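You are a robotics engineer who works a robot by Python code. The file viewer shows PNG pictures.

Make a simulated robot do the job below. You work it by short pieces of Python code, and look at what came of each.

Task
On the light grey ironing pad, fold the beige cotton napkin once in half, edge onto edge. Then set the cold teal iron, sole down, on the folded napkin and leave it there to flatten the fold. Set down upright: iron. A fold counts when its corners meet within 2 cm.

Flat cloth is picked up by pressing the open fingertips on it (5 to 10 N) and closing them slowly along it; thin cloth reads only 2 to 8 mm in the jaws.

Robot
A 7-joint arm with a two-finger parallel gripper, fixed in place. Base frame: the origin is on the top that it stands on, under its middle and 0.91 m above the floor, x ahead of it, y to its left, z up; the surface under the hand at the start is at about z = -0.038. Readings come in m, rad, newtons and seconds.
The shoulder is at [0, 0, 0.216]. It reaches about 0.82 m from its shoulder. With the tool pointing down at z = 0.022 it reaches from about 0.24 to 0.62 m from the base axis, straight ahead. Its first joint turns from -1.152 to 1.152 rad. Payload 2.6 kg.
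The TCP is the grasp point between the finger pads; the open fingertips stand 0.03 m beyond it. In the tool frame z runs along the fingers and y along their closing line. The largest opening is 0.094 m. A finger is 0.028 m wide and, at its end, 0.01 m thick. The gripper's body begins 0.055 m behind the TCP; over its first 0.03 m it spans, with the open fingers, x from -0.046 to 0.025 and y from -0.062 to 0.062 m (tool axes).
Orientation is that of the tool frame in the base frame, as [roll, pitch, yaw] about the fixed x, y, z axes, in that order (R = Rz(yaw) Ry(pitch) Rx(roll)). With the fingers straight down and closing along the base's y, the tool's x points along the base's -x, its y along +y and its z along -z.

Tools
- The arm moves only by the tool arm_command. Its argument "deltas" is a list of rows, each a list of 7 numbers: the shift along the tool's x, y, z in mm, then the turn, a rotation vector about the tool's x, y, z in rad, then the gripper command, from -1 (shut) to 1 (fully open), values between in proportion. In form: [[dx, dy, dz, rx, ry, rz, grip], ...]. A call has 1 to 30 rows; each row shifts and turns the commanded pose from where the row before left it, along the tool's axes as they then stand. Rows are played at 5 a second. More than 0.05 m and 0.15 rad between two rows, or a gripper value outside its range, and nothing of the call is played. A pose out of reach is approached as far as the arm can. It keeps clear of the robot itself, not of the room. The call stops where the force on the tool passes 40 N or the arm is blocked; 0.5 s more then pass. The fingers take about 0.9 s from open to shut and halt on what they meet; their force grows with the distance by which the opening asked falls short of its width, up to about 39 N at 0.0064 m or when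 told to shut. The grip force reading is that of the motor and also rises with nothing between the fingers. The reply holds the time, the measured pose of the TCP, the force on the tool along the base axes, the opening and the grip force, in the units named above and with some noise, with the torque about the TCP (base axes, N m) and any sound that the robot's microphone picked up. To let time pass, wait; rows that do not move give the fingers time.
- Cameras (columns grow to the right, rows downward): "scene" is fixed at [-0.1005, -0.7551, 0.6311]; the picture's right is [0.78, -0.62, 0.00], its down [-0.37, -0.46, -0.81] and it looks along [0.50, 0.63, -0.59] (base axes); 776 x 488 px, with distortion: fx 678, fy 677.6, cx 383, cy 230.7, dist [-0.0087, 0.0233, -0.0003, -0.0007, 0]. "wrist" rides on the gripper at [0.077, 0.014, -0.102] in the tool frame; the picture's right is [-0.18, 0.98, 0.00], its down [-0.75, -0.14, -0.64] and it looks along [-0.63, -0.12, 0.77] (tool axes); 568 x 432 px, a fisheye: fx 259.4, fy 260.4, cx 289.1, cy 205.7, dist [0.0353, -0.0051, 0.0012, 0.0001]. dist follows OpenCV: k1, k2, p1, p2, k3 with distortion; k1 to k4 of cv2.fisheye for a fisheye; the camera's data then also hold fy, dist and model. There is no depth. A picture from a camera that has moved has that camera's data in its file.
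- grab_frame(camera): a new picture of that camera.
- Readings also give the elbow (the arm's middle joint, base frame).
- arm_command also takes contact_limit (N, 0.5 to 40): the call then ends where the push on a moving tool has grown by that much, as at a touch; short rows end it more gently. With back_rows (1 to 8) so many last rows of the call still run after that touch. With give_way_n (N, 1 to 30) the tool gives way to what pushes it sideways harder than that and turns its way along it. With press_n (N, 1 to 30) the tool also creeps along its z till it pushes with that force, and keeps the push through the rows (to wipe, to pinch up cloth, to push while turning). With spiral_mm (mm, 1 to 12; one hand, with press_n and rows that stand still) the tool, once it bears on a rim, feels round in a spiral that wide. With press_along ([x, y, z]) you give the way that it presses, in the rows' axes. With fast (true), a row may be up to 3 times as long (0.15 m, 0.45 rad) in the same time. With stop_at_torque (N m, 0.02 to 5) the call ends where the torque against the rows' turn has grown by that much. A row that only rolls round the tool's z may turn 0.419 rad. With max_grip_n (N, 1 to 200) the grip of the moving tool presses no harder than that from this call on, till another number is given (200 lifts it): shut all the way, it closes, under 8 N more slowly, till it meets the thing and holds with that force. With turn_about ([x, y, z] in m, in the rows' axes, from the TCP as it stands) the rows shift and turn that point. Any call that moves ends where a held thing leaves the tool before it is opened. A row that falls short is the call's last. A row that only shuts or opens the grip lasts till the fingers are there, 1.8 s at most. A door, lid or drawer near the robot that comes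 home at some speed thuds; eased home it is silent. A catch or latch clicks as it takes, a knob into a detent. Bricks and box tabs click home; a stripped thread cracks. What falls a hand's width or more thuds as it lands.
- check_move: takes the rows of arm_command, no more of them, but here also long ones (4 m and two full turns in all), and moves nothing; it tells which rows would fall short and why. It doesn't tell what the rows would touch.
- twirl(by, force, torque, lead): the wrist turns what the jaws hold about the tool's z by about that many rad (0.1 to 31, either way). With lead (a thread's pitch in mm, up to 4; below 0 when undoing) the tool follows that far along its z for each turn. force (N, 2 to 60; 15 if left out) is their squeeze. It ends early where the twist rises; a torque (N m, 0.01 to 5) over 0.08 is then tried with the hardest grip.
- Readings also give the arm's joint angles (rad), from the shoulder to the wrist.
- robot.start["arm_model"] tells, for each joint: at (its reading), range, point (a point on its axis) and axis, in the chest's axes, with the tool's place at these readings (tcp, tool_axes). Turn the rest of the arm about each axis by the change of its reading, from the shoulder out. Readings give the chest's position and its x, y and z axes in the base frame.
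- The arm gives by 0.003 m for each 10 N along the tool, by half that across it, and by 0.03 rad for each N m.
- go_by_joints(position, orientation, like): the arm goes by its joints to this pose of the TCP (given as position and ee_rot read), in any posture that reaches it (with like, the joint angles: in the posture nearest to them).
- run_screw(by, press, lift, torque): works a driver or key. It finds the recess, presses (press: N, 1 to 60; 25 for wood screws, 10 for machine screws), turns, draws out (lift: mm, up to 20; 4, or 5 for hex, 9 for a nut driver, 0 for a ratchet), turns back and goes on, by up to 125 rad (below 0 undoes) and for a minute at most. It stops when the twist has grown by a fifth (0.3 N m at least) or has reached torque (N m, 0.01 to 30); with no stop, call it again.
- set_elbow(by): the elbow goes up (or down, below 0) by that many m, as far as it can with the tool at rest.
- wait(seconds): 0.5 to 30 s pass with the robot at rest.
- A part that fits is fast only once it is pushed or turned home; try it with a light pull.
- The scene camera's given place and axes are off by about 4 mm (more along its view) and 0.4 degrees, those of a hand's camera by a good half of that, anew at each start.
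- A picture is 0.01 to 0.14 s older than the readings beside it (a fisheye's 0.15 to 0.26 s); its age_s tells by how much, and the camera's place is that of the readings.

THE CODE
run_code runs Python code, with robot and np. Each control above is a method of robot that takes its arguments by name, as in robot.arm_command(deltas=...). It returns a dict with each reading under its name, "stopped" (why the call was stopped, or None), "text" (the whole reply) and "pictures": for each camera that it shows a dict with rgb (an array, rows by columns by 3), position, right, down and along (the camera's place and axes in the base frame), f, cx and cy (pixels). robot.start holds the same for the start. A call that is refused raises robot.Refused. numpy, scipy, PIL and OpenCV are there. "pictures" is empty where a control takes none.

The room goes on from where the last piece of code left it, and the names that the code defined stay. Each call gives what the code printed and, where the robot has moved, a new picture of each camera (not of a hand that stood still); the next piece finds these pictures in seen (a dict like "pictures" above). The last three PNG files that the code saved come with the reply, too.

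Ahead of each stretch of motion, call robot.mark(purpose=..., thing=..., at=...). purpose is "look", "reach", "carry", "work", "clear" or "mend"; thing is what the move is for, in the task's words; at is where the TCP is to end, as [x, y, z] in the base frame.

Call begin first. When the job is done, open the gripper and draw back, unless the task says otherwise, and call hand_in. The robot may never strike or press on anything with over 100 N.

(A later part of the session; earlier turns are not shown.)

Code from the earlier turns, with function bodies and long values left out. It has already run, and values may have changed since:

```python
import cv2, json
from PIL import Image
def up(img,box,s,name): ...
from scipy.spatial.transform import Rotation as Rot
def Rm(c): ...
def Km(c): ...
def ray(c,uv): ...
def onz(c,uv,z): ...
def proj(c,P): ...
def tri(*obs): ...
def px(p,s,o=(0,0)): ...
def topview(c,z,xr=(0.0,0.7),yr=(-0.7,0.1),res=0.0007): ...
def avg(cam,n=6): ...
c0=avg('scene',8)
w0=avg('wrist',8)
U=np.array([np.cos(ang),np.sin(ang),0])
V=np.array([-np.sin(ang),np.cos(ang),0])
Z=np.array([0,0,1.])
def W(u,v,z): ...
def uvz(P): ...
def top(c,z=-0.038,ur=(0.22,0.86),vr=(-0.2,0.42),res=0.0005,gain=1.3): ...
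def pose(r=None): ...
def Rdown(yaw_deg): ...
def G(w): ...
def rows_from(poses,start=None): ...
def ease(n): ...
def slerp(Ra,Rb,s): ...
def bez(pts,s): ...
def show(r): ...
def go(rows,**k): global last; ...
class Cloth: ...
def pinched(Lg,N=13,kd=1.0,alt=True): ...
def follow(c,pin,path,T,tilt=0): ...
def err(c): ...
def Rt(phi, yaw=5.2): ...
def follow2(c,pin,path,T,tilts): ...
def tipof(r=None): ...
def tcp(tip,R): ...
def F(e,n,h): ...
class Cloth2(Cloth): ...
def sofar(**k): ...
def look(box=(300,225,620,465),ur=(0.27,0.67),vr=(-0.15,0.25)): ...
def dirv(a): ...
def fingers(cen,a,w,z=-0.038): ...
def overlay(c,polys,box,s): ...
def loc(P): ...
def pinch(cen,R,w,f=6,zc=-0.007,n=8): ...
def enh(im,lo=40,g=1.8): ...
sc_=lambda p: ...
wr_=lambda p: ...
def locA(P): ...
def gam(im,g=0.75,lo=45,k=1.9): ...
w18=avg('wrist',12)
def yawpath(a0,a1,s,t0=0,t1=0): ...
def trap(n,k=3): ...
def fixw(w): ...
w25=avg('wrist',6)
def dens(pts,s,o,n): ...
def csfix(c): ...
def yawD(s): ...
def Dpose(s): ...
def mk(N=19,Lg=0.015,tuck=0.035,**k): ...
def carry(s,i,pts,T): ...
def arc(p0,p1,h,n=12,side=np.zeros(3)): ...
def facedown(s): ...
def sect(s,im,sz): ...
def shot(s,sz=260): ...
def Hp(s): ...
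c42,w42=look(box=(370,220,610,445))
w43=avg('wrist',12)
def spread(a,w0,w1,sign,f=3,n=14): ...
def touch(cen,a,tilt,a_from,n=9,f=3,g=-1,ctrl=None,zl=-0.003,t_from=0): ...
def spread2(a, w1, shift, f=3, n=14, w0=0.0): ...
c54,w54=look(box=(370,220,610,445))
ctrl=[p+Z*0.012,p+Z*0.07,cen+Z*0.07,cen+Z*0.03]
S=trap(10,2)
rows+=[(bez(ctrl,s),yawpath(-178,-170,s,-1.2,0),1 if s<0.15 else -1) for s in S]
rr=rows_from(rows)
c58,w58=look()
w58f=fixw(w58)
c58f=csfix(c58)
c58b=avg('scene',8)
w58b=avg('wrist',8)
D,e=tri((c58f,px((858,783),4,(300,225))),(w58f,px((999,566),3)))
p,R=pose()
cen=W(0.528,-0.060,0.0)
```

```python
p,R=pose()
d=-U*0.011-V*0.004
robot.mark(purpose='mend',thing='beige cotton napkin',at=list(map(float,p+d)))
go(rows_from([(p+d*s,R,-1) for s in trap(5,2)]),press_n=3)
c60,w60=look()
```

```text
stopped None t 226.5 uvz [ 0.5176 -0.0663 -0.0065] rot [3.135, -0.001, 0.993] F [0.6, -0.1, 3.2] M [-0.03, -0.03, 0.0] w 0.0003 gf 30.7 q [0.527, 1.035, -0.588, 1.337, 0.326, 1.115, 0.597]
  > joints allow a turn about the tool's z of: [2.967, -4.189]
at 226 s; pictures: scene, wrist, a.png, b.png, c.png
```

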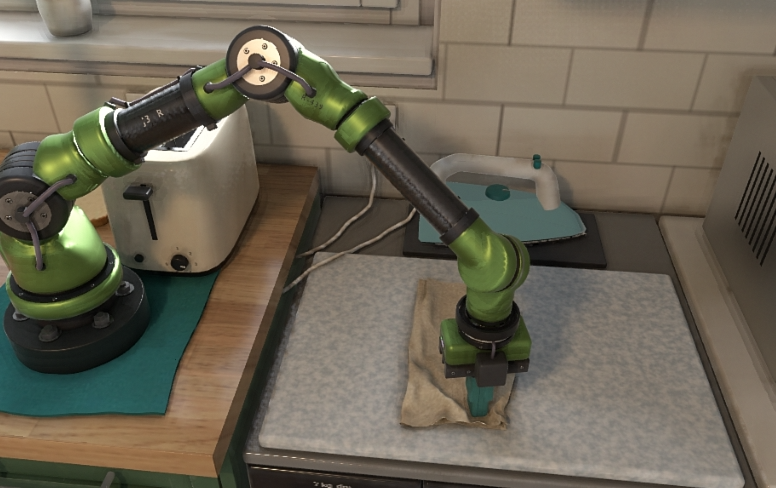

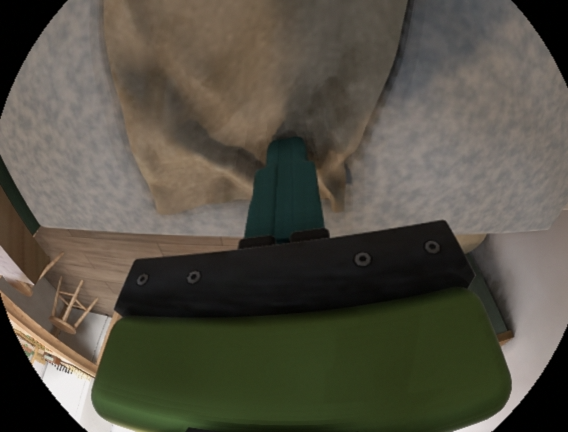

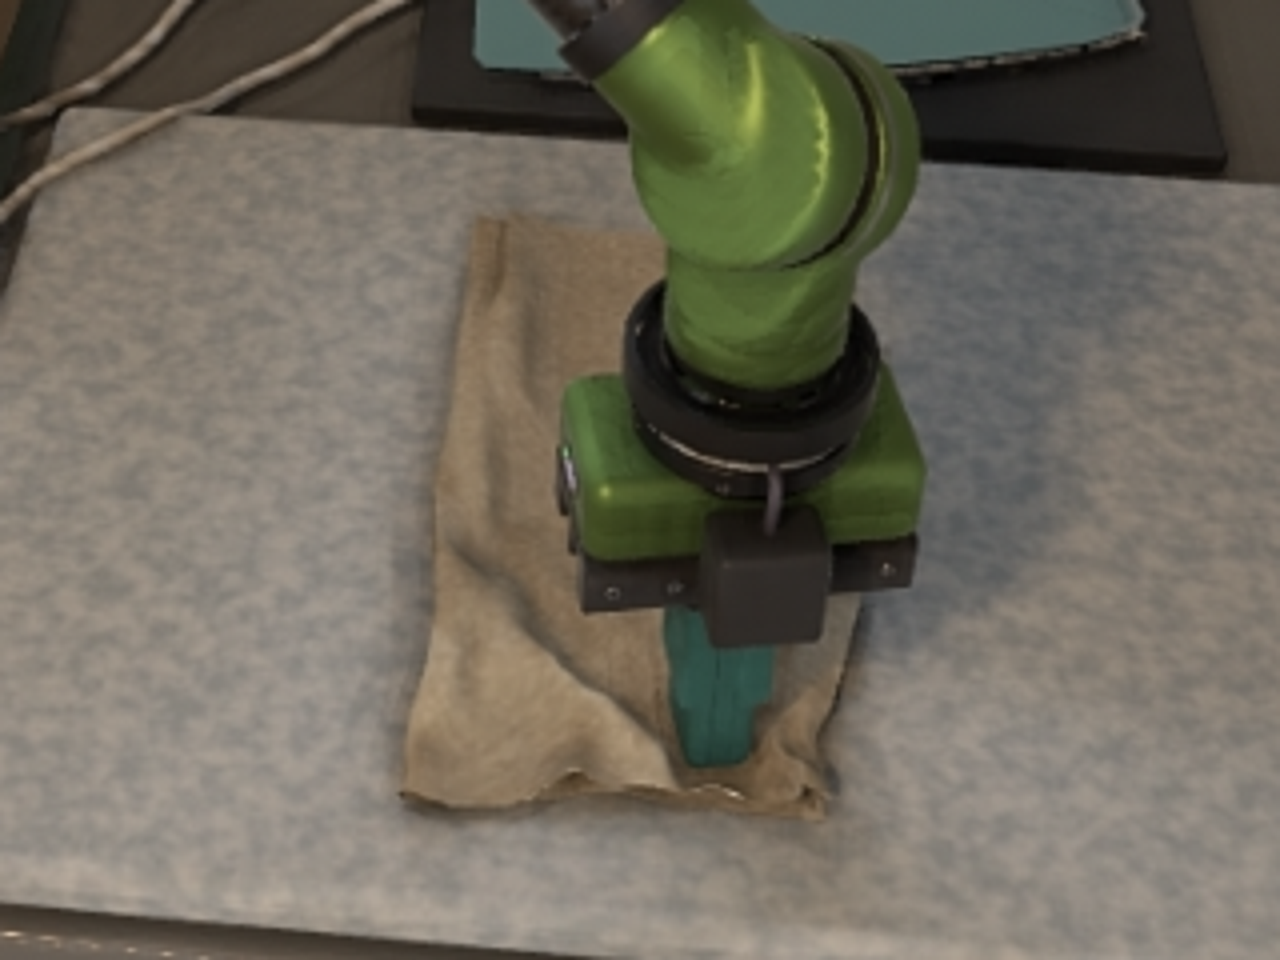

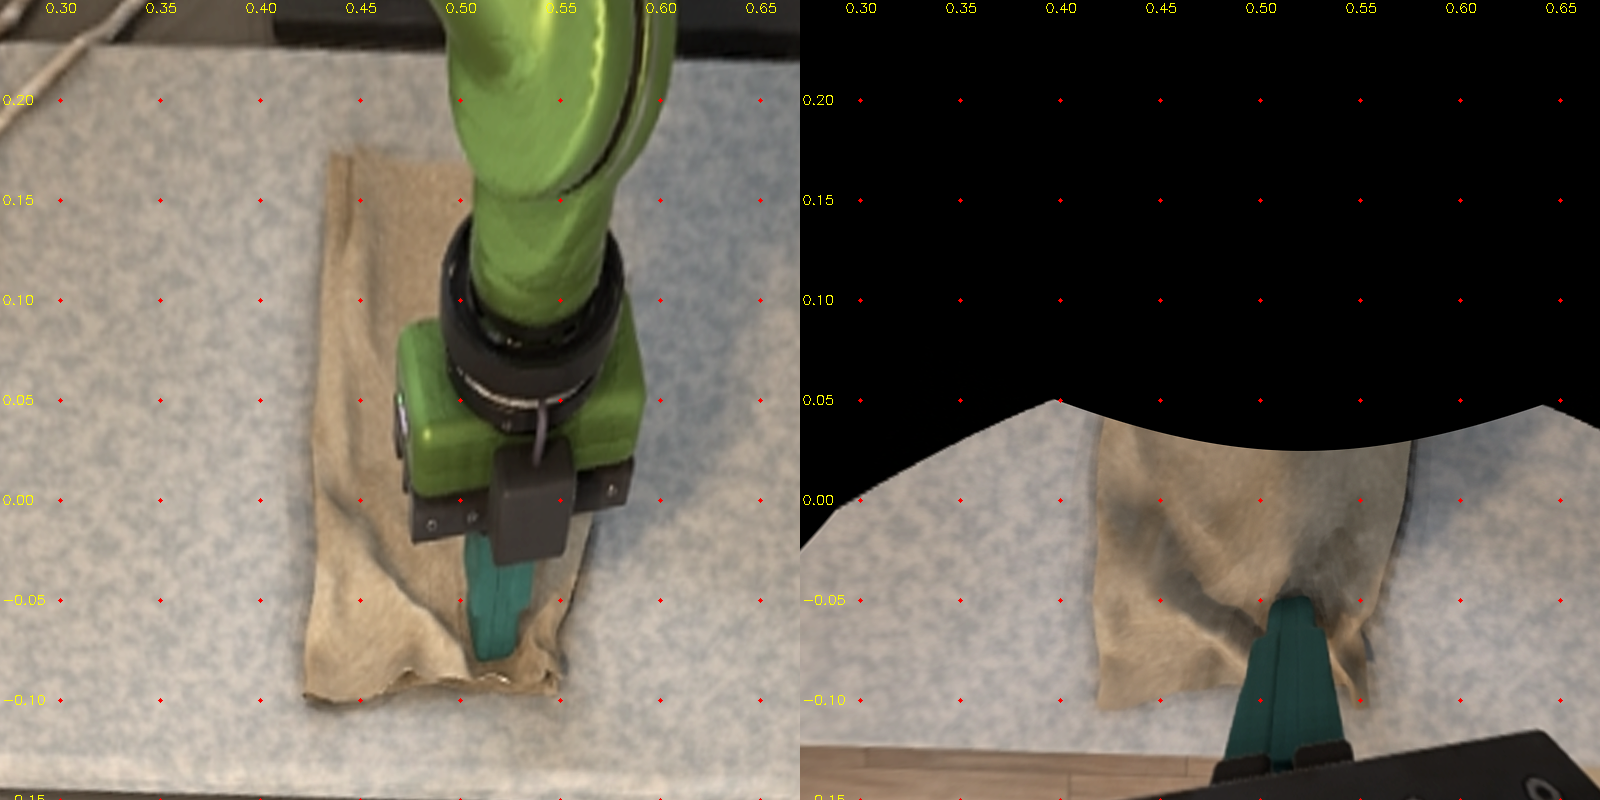

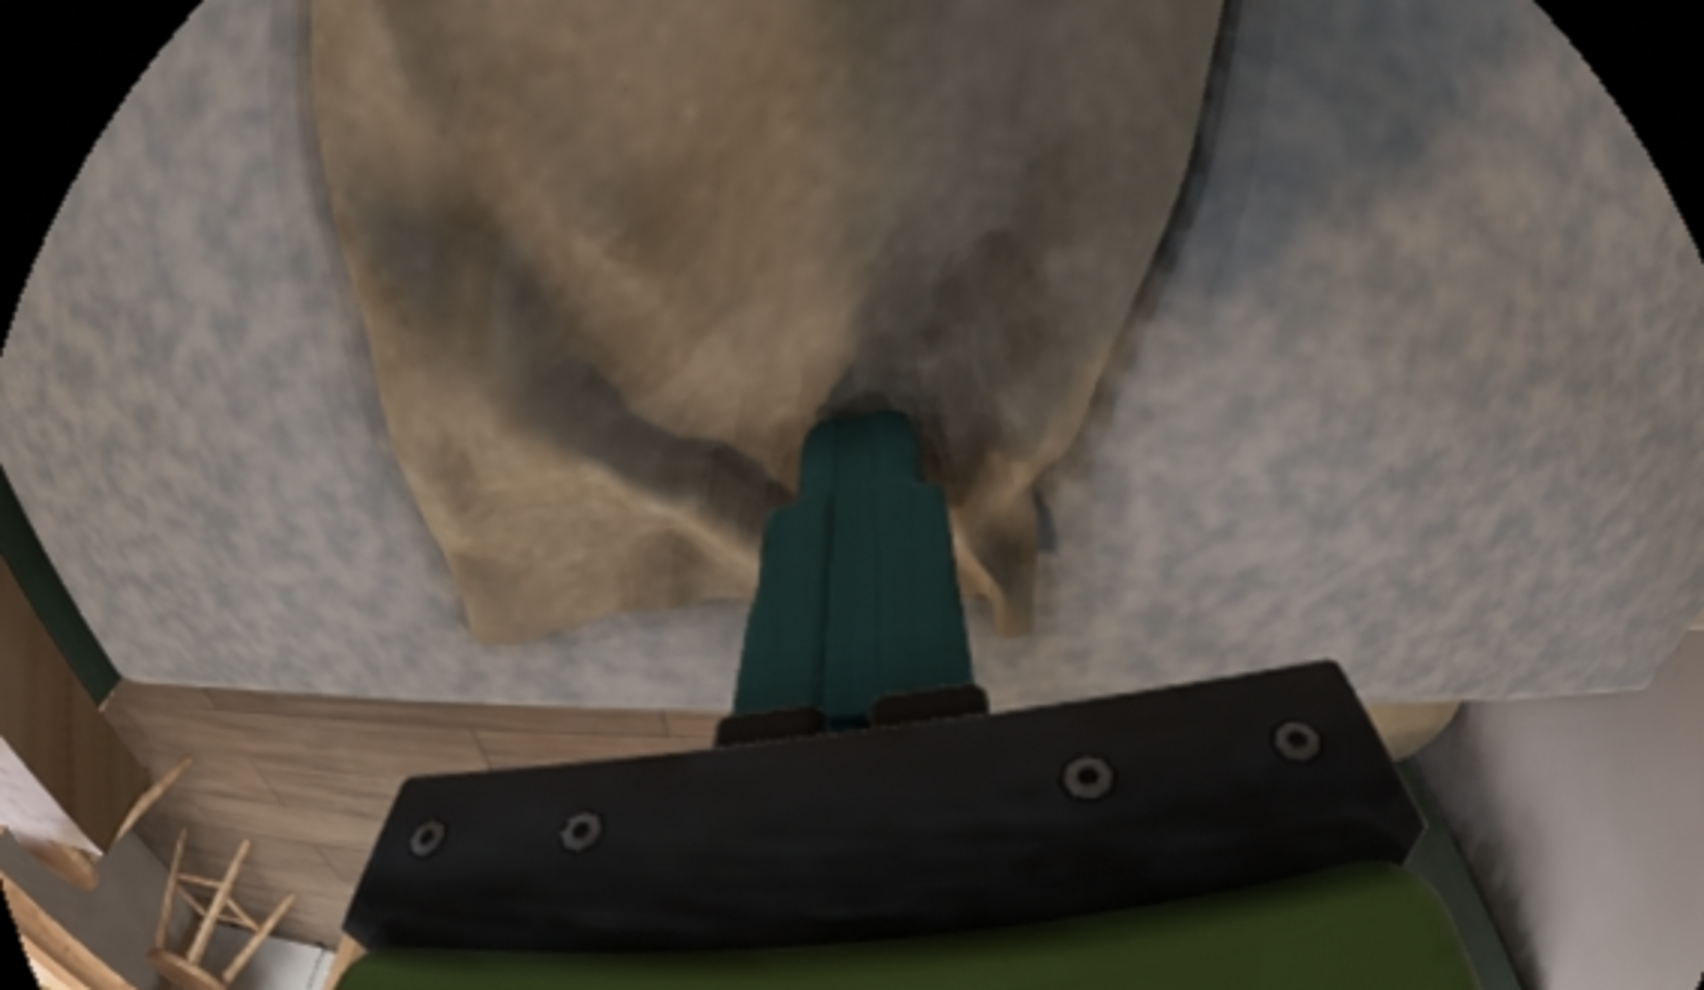

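```python
up(gam(c0['rgb']),(390,130,630,280),6,'a.png')
ims=[]
for n in ['w0','w18','w24','w25','w26','w42','w43','w54']:
    w=globals()[n]; im=w['rgb'].copy(); cv2.putText(im,n,(10,30),0,1,(255,255,0),2); ims.append(im)
    print(n,np.round(uvz(np.array(w['position'])),3))
Image.fromarray(np.vstack([np.hstack(ims[:4]),np.hstack(ims[4:])])).save('b.png')
```

```text
w0 [0.332 0.073 0.359]
w18 [ 0.299 -0.053  0.176]
w24 [0.423 0.086 0.199]
w25 [0.463 0.146 0.14 ]
w26 [0.48  0.165 0.104]
w42 [ 0.622 -0.116  0.143]
w43 [ 0.62  -0.044  0.178]
w54 [0.469 0.213 0.201]
at 226 s; pictures: a.png
```

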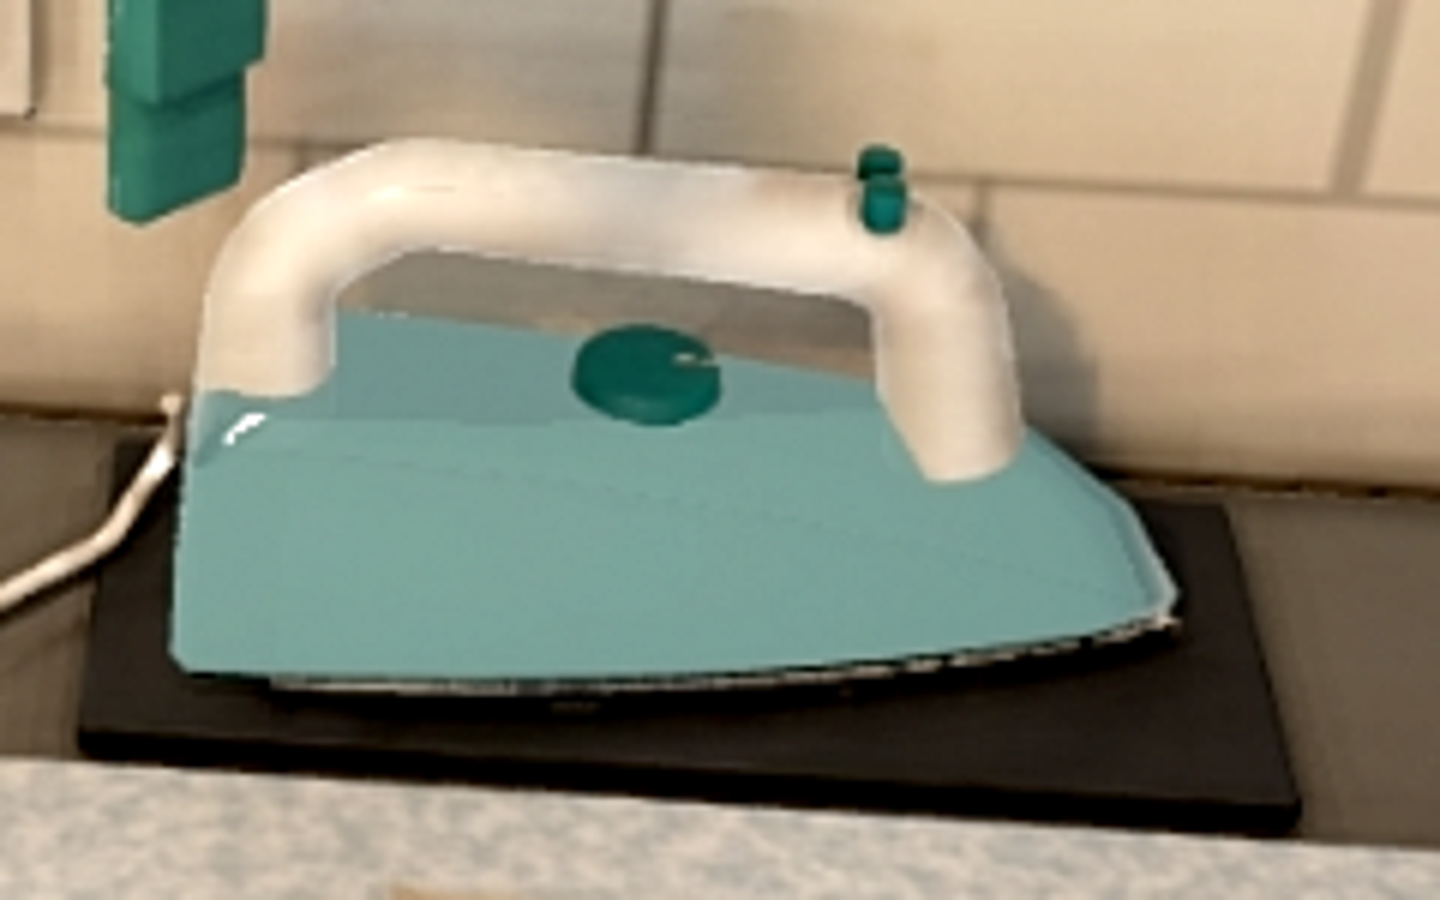

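```python
Image.fromarray(np.vstack([np.hstack(ims[:2]),np.hstack(ims[2:4])])).save('b.png')
Image.fromarray(np.vstack([np.hstack(ims[4:6]),np.hstack(ims[6:8])])).save('c.png')
```

```text
at 226 s; pictures: b.png, c.png
```

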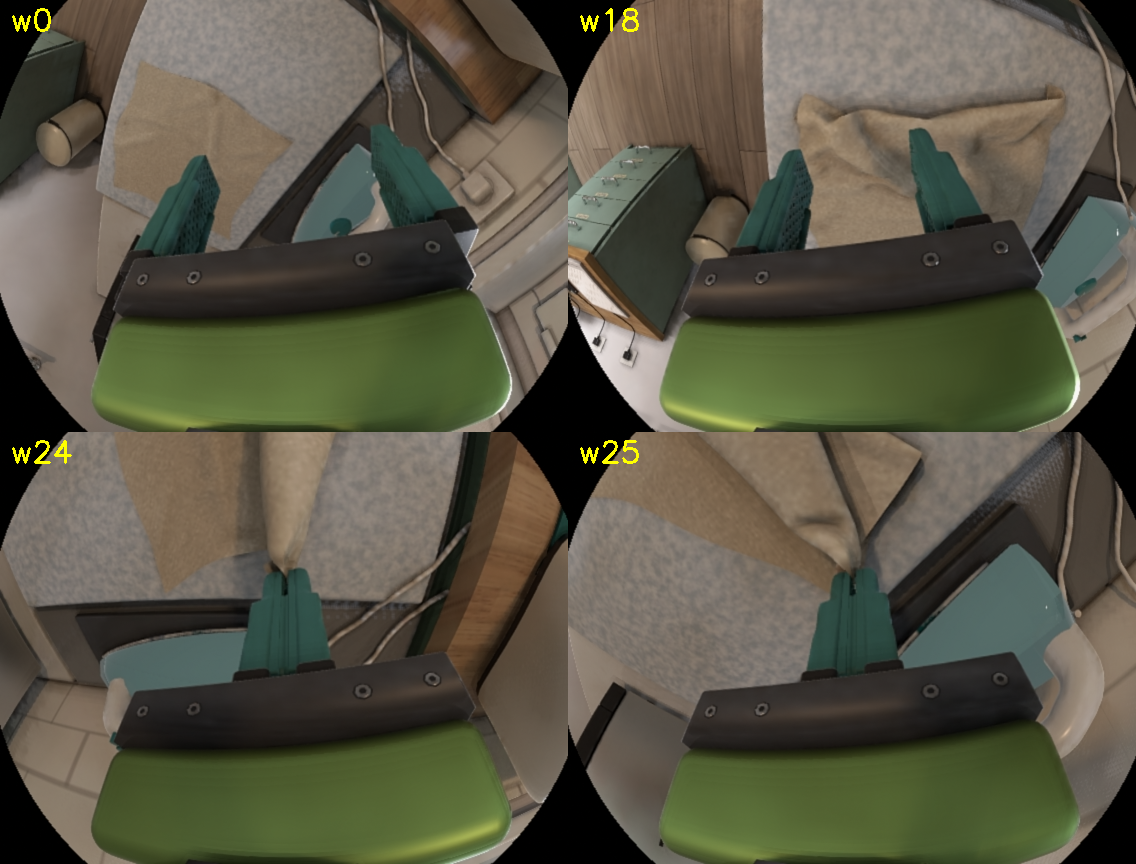

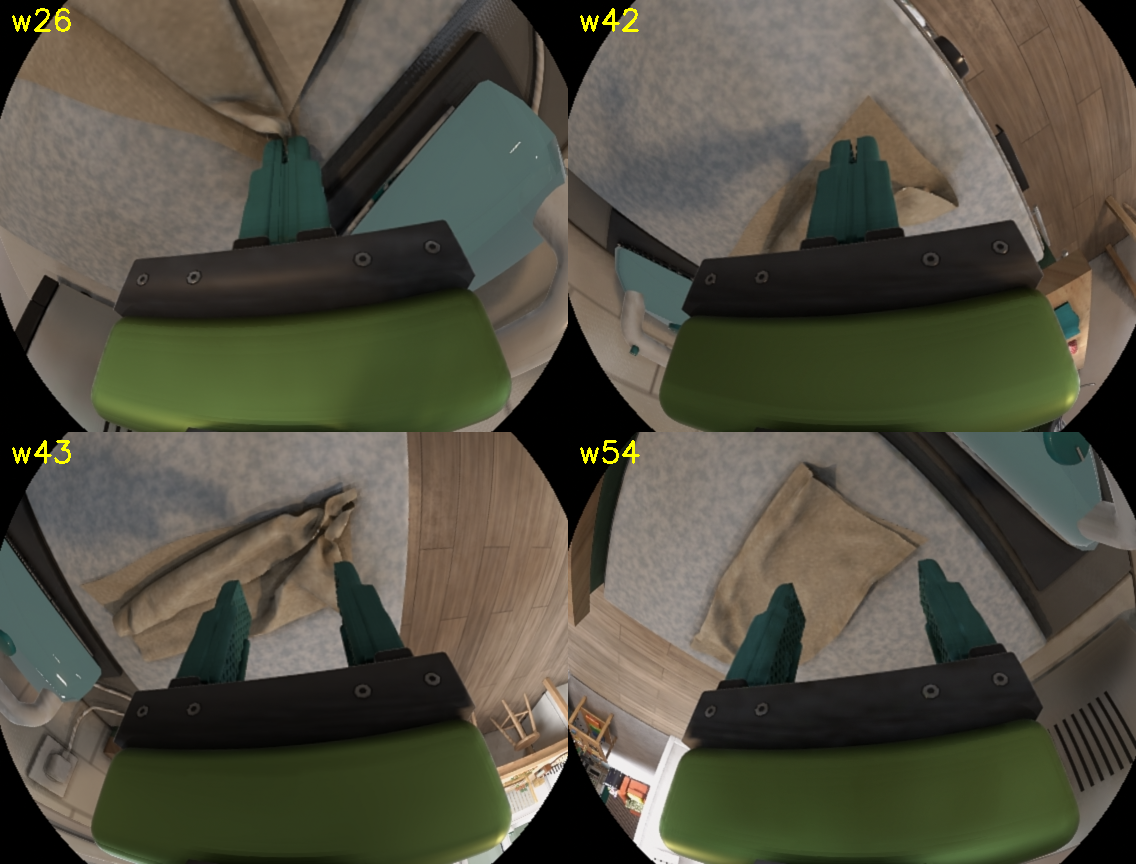

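```python
def cr(w,box,s):
    x0,y0,x1,y1=box
    return np.array(Image.fromarray(gam(w['rgb'])[y0:y1,x0:x1]).resize(((x1-x0)*s,(y1-y0)*s),Image.BICUBIC))
Image.fromarray(np.hstack([cr(w18,(448,190,568,370),5),cr(w42,(20,210,140,390),5)])).save('a.png')
Image.fromarray(np.hstack([cr(w54,(428,0,568,140),5),cr(w0,(280,130,420,270),5)])).save('b.png')
Image.fromarray(np.hstack([cr(w25,(428,100,568,340),4),cr(w43,(0,90,140,330),4)])).save('c.png')
```

```text
at 226 s; pictures: a.png, b.png, c.png
```

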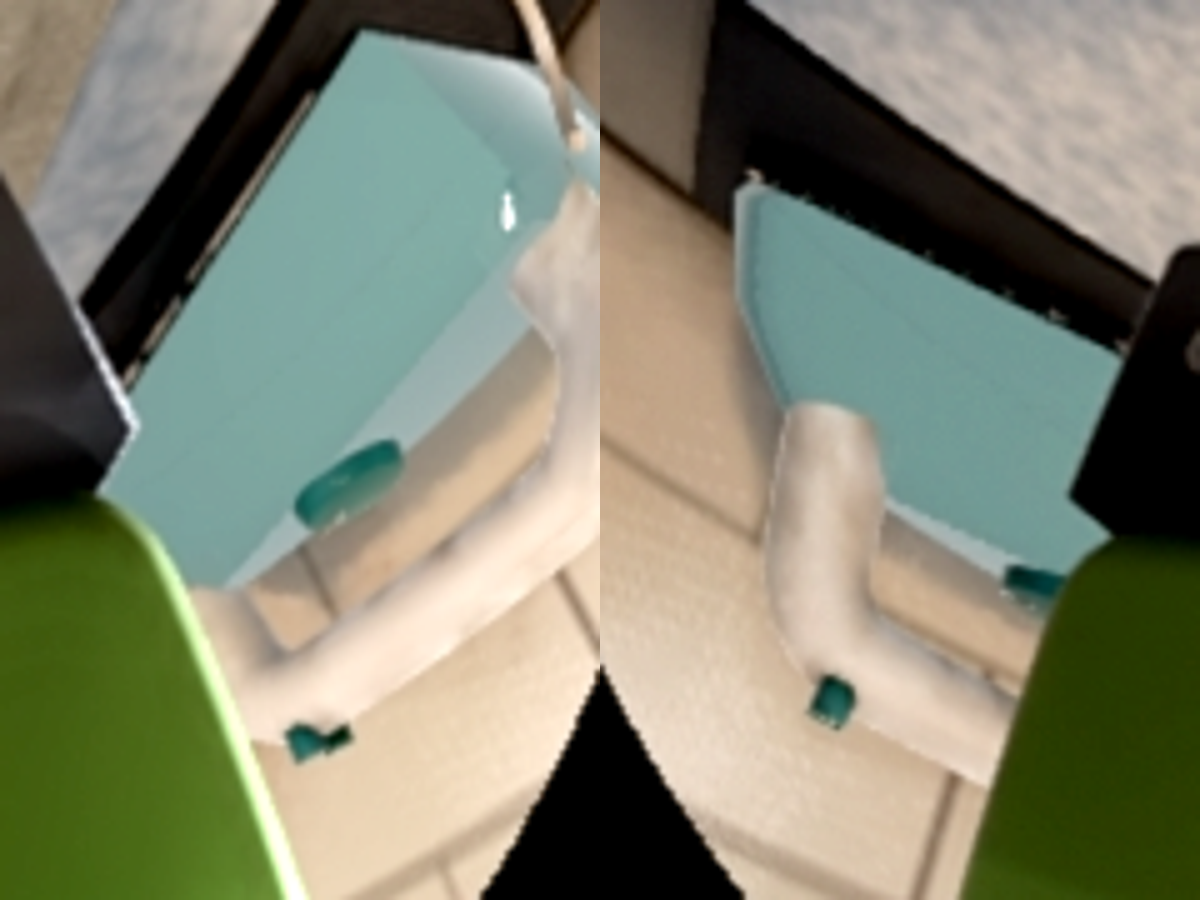

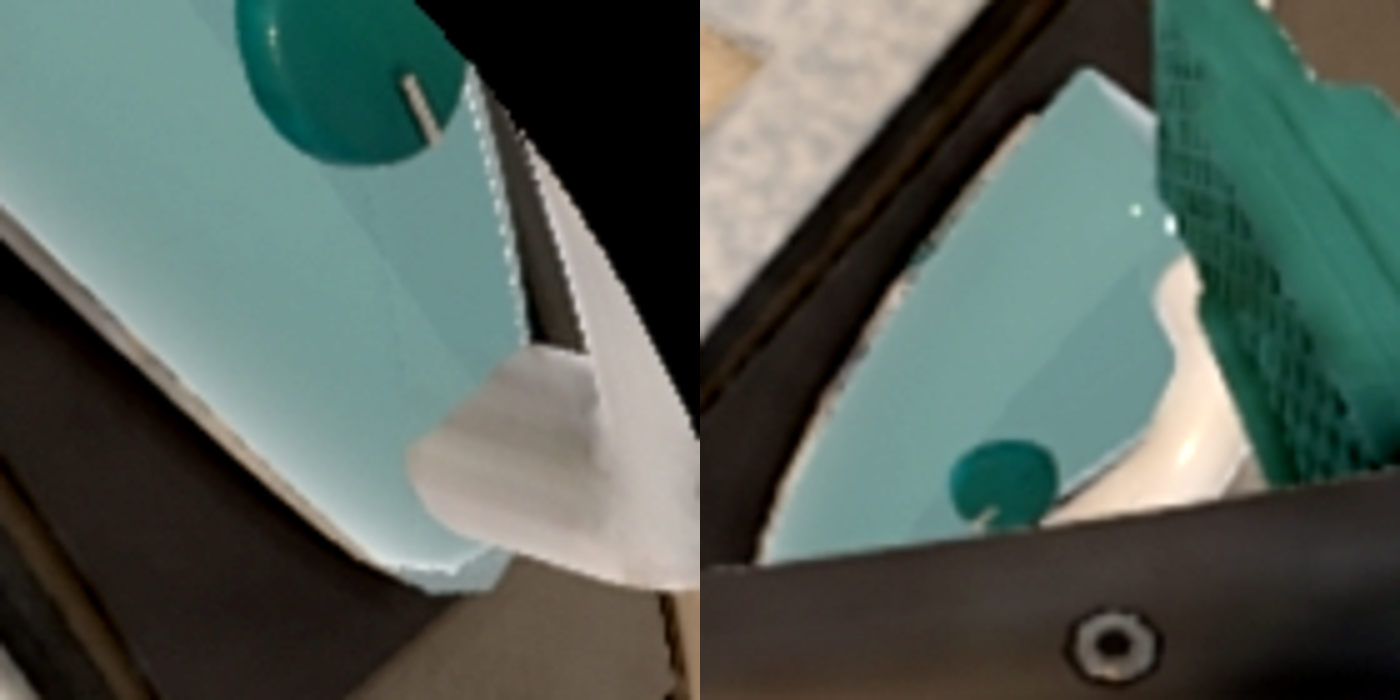

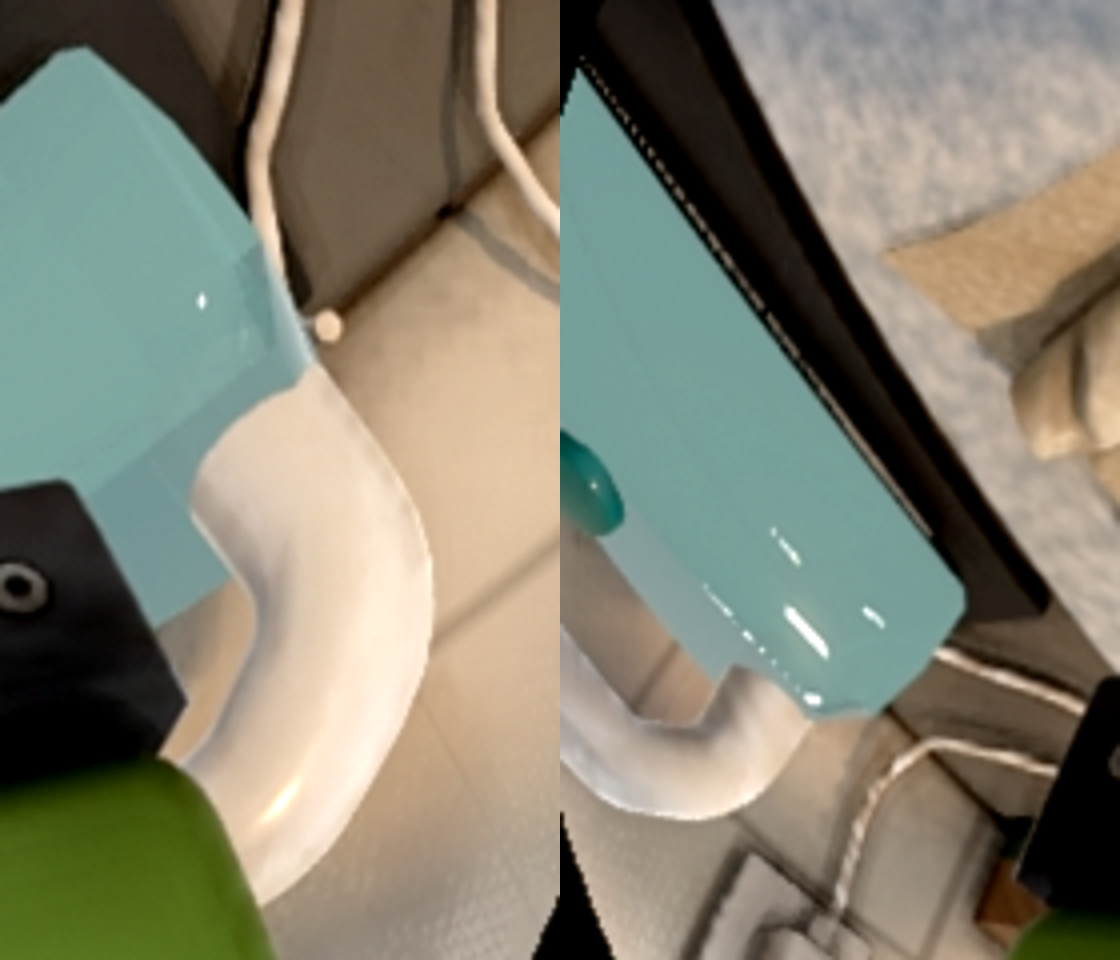

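```python
cs=csfix(c0); S0=lambda p:(cs,px(p,6,(390,130)))
A18=lambda p:(w18,px(p,5,(448,190))); A42=lambda p:(w42,px((p[0]-600,p[1]),5,(20,210)))
A54=lambda p:(w54,px(p,5,(428,0))); A0=lambda p:(w0,px((p[0]-700,p[1]),5,(280,130)))
A25=lambda p:(w25,px(p,4,(428,100)))
def T(n,*o):
    P,e=tri(*o); print(n,np.round(uvz(P),4),np.round(e,4)); return P
b1=T('button near',S0((884,200)),A18((305,742)),A42((832,700)))
b2=T('button far',S0((879,160)),A18((338,738)))
dm=T('dial mark',S0((695,361)),A54((422,110)),A0((985,520)))
no=T('nose',S0((1175,622)),A42((752,178)))
hc=T('heel corner',S0((178,662)),A18((362,30)),A0((1088,68)),A25((80,47)))
cd=T('cord ball',S0((172,405)),A18((577,138)),A25((328,326)))
def onv(c,uv,v):
    d=ray(c,uv); o=np.array(c['position']); t=(v-o@V)/(d@V); return o+t*d
for v in (0.318,0.323):
  print(v)
  for p in [(420,195),(520,205),(640,215),(760,230),(860,240)]:
    print(np.round(uvz(onv(*S0(p),v)),4))
  for p in [(640,155),(640,270)]:
    print('edge',np.round(uvz(onv(*S0(p),v)),4))
  for p in [(540,535),(420,620),(330,680)]:
    print('w18',np.round(uvz(onv(*A18(p),v)),4))
```

```text
button near [0.6178 0.3233 0.0887] [0.0022 0.0005 0.0019]
button far [0.6153 0.3369 0.0921] [0.0004 0.0004]
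dial mark [0.5732 0.3327 0.0299] [0.0001 0.0018 0.0019]
nose [ 0.7147  0.3218 -0.0423] [0.0013 0.0013]
heel corner [ 0.4337  0.2757 -0.0384] [0.0024 0.0017 0.0021 0.0023]
cord ball [0.4294 0.3325 0.0094] [0.0017 0.0007 0.0011]
0.318
[0.4943 0.318  0.0873]
[0.5206 0.318  0.0855]
[0.5522 0.318  0.0839]
[0.5838 0.318  0.0808]
[0.61  0.318 0.079]
edge [0.5504 0.318  0.1019]
edge [0.5538 0.318  0.0671]
w18 [0.5024 0.318  0.0869]
w18 [0.5523 0.318  0.0818]
w18 [0.5939 0.318  0.0782]
0.323
[0.4946 0.323  0.0844]
[0.521  0.323  0.0826]
[0.5527 0.323  0.081 ]
[0.5845 0.323  0.0779]
[0.6109 0.323  0.0761]
edge [0.551  0.323  0.0991]
edge [0.5544 0.323  0.0641]
w18 [0.5051 0.323  0.0857]
w18 [0.5558 0.323  0.0806]
w18 [0.5978 0.323  0.0769]
at 226 s; pictures: none, as the robot has not moved
```

```python
def plane(c,p1,p2):
    n=np.cross(ray(c,p1),ray(c,p2)); n/=np.linalg.norm(n); return n,n@np.array(c['position'])
n1,k1=plane(cs,S0((0,412))[1],S0((1440,492))[1])
for p in [(330,292),(447,210),(550,122)]:
    c,uv=A25(p); d=ray(c,uv); o=np.array(c['position']); t=(k1-n1@o)/(n1@d); print('wall base',np.round(uvz(o+t*d),4))
for p in [(610,135),(690,195)]:
    c,uv=A42(p); d=ray(c,uv); o=np.array(c['position']); t=(k1-n1@o)/(n1@d); print('wall base42',np.round(uvz(o+t*d),4))
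up(gam(c0['rgb']),(300,0,660,240),4,'a.png')
Image.fromarray(cr(w0,(400,100,568,400),4)).save('b.png')
for v in (0.36,0.39,0.42):
    print(v,[np.round(uvz(onv(cs,p,v)),3) for p in [(432,62),(432,76),(436,30),(372,130)]])
```

```text
wall base [ 0.4203  0.3463 -0.0061]
wall base [ 0.3485  0.4531 -0.0757]
wall base [ 0.2374  0.5703 -0.1516]
wall base42 [ 0.7978  0.4269 -0.0648]
wall base42 [ 0.7564  0.4285 -0.0653]
0.36 [array([0.444, 0.36 , 0.234]), array([0.445, 0.36 , 0.212]), array([0.448, 0.36 , 0.284]), array([0.352, 0.36 , 0.116])]
0.39 [array([0.444, 0.39 , 0.222]), array([0.445, 0.39 , 0.199]), array([0.448, 0.39 , 0.273]), array([0.349, 0.39 , 0.1  ])]
0.42 [array([0.444, 0.42 , 0.21 ]), array([0.445, 0.42 , 0.186]), array([0.448, 0.42 , 0.262]), array([0.346, 0.42 , 0.084])]
at 226 s; pictures: a.png, b.png
```

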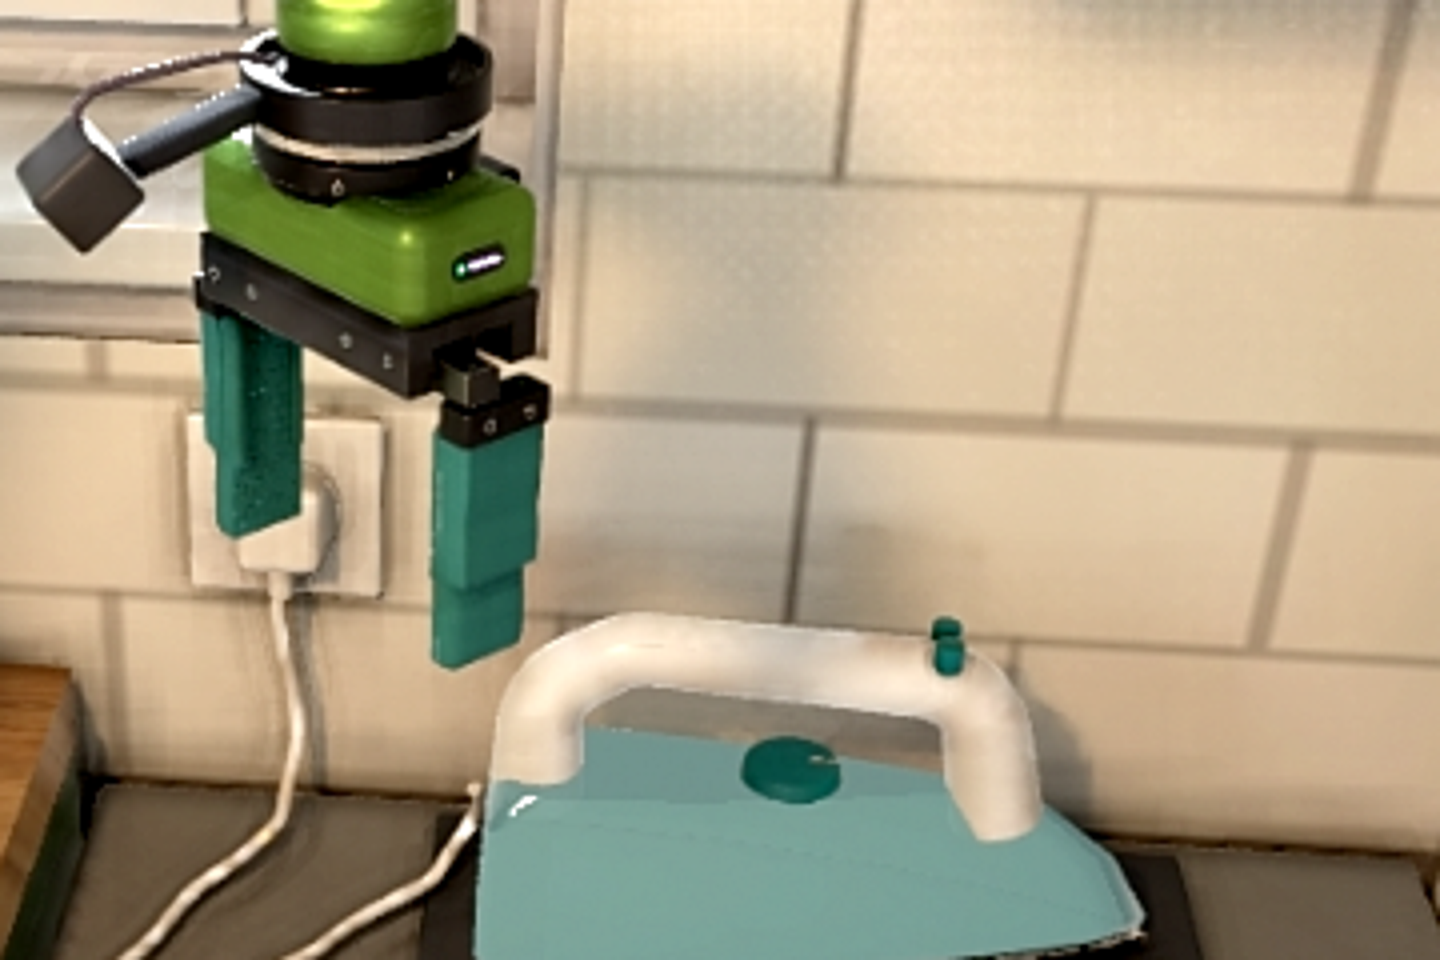

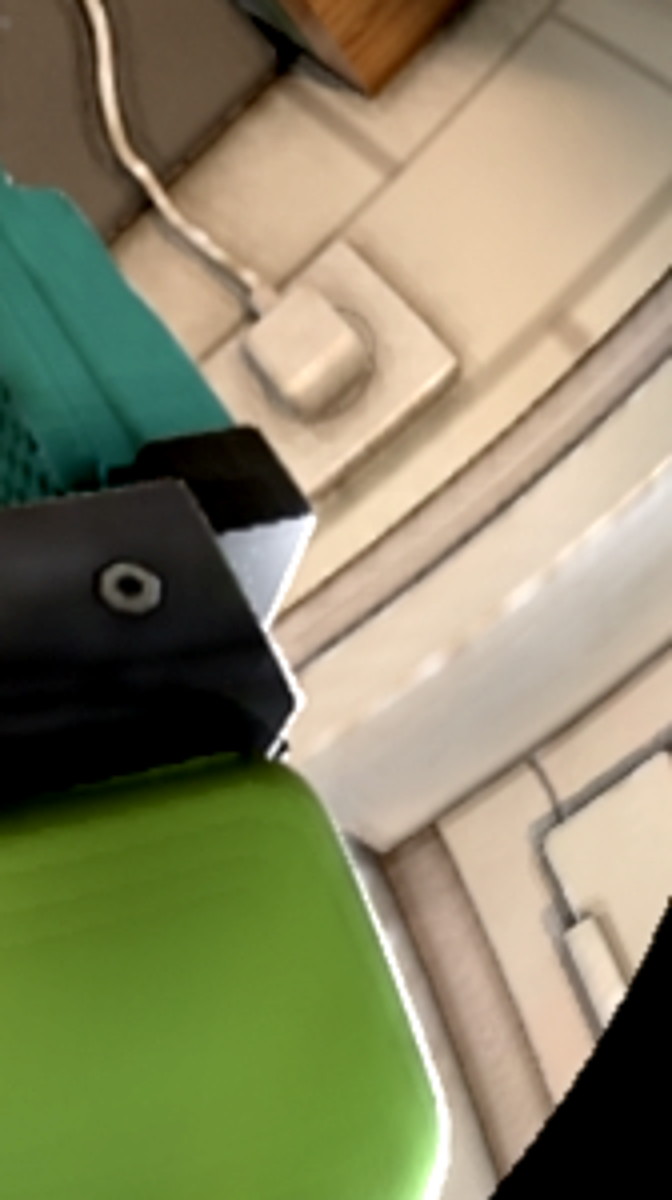

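```python
S4=lambda p:(cs,px(p,4,(300,0))); B0=lambda p:(w0,px(p,4,(400,100)))
T('joint1',S4((108,592)),B0((395,172)));T('joint2',S4((95,380)),B0((555,322)))
T('sockTL',S4((188,413)),B0((457,362)));T('sockBL',S4((192,585)),B0((342,240)));T('counter',S4((70,668)),B0((372,97)))
T('joint3',S4((790,618)),A18((557,570)))
def Ri(lu,lv,a=-90):
    # fingers point toward +u by lu and toward +v by lv (deg)
    return Rot.from_rotvec(U*np.radians(lv))*Rot.from_rotvec(-V*np.radians(lu))*Rt(0,a)
for lu,lv in [(0,0),(5,0),(10,0),(15,0),(10,5),(5,5)]:
    R=Ri(lu,lv); zt=R.apply([0,0,1])
    out=[]
    for z in (0.075,0.11,0.15):
        r=robot.check_move(deltas=rows_from([(W(0.52,0.1,0.15),Ri(lu/2,lv/2,-130),1),(W(0.555,0.33,z),R,1)]))
        out.append(r['text'][:150].replace('\n',' '))
    print(lu,lv,np.round(uvz(zt),2),out)
```

```text
joint1 [0.2614 0.435  0.038 ] [0.0016 0.0016]
joint2 [0.2578 0.4565 0.1302] [0.001 0.001]
sockTL [0.2992 0.4403 0.1231] [0.0019 0.0019]
sockBL [0.2988 0.4372 0.0415] [0.0018 0.0018]
counter [ 0.2416  0.4345 -0.0016] [0.0021 0.0021]
joint3 [0.5529 0.3917 0.0736] [0.0114 0.0114]
0 0 [ 0.  0. -1.] ['would fall short: row 2 (row 2: the arm is stretched; short by 0.043 m and 0.122 rad; no clear posture reaches the last pose from here; it does with t', 'would fall short: row 2 (row 2: the arm is stretched; short by 0.048 m and 0.14 rad; no clear posture reaches the last pose from here; it does with th', 'would fall short: row 2 (row 2: the arm is stretched; short by 0.058 m and 0.175 rad; no clear posture reaches the last pose from here; it does with t']
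5 0 [ 0.09  0.   -1.  ] ['would fall short: row 2 (row 2: the arm is stretched; short by 0.017 m and 0.052 rad; no clear posture reaches the last pose from here; it does with t', 'would fall short: row 2 (row 2: the arm is stretched; short by 0.024 m and 0.07 rad; no clear posture reaches the last pose from here; it does with th', 'would fall short: row 2 (row 2: the arm is stretched; short by 0.034 m and 0.105 rad; no clear posture reaches the last pose from here; it does with t']
10 0 [ 0.17  0.   -0.98] ['every row is in reach', 'every row is in reach', 'would fall short: row 2 (row 2: the arm is stretched; short by 0.01 m and 0.035 rad; no clear posture reaches the last pose from here; it does with th']
15 0 [ 0.26  0.   -0.97] ['every row is in reach', 'every row is in reach', 'every row is in reach']
10 5 [ 0.17  0.09 -0.98] ['every row is in reach', 'every row is in reach', 'every row is in reach']
5 5 [ 0.09  0.09 -0.99] ['every row is in reach', 'would fall short: row 2 (row 2: the arm is stretched; short by 0.009 m and 0.017 rad; no clear posture reaches the last pose from here; it does with t', 'would fall short: row 2 (row 2: the arm is stretched; short by 0.021 m and 0.052 rad; no clear posture reaches the last pose from here; it does with t']
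at 226 s; pictures: scene, wrist
```

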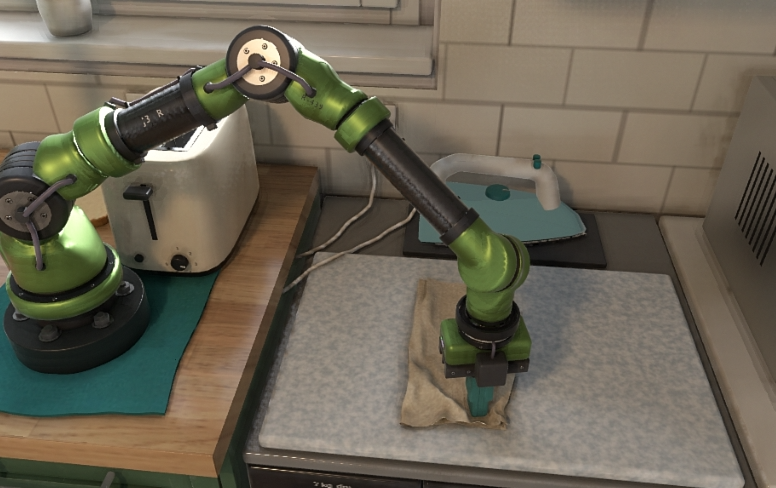

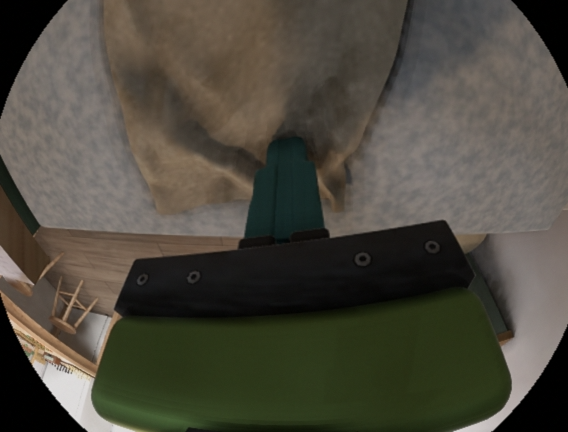

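```python
p,R=pose()
Rg=Ri(15,0); g0=W(0.553,0.330,0.075); hov=g0-Rg.apply([0,0,0.072])
robot.mark(purpose='reach',thing='teal iron',at=list(map(float,g0)))
rows=[(p+Z*0.004,R,-1),(p+Z*0.014,R,-1)]
ctrl=[p+Z*0.014,p+Z*0.15,W(0.53,0.15,0.17),hov+Z*0.012-V*0.04,hov]
for s in trap(16,3):
    k=min(1,s*1.1)
    rows.append((bez(ctrl,s),Ri(15*k,0,-170+80*k),-1 if s<0.15 else 0.55))
rr=rows_from(rows); print(np.round(np.abs(np.array(rr)).max(0),3),[round(np.linalg.norm(r[:3])) for r in rr]); print(robot.check_move(deltas=rr)['text'][:300])
print(np.round([uvz(r[0]) for r in rows],3))
```

```text
[27.83  33.284 29.474  0.019  0.02   0.11   1.   ] [4, 10, 13, 24, 34, 35, 37, 39, 40, 40, 39, 37, 34, 30, 26, 21, 11, 4]
every row is in reach
[[ 0.518 -0.066 -0.002]
 [ 0.518 -0.066  0.008]
 [ 0.518 -0.066  0.02 ]
 [ 0.518 -0.06   0.043]
 [ 0.519 -0.043  0.073]
 [ 0.52  -0.018  0.097]
 [ 0.522  0.014  0.116]
 [ 0.524  0.05   0.13 ]
 [ 0.526  0.089  0.141]
 [ 0.527  0.129  0.148]
 [ 0.529  0.168  0.153]
 [ 0.531  0.205  0.155]
 [ 0.532  0.239  0.155]
 [ 0.533  0.27   0.154]
 [ 0.534  0.295  0.151]
 [ 0.534  0.316  0.148]
 [ 0.534  0.326  0.146]
 [ 0.534  0.33   0.145]]
at 226 s; pictures: scene, wrist
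```

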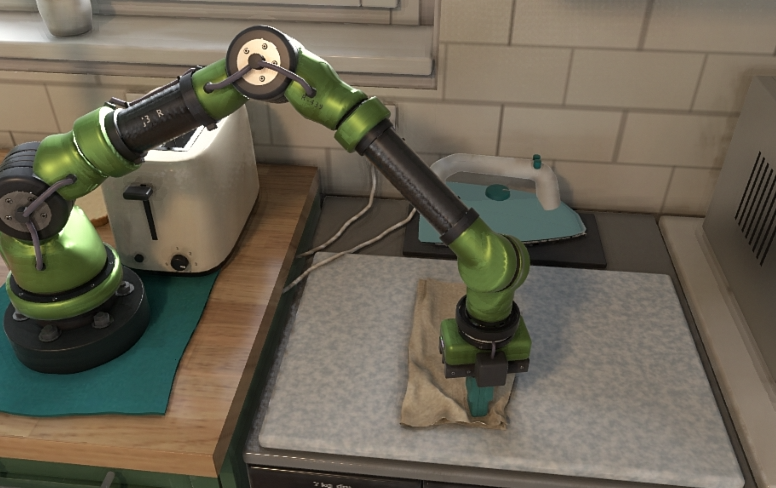

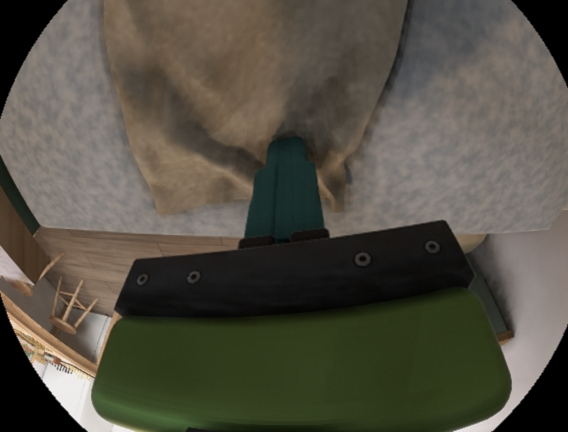

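```python
robot.mark(purpose='reach',thing='teal iron',at=list(map(float,g0)))
go(rr)
c61,w61=look(); w61f=fixw(w61)
up(gam(w61['rgb']),(60,0,520,300),3,'c.png')
```

```text
stopped None t 230.4 uvz [0.5317 0.3313 0.1418] rot [-3.139, 0.26, 2.397] F [-0.1, -0.1, 0.9] M [0.0, -0.01, 0.01] w 0.0727 gf 0.1 q [0.002, 1.016, -0.394, 0.757, -0.195, 1.403, 0.11]
  > joints allow a turn about the tool's z of: [3.142, -3.316]
at 230 s; pictures: scene, wrist, a.png, b.png, c.png
```

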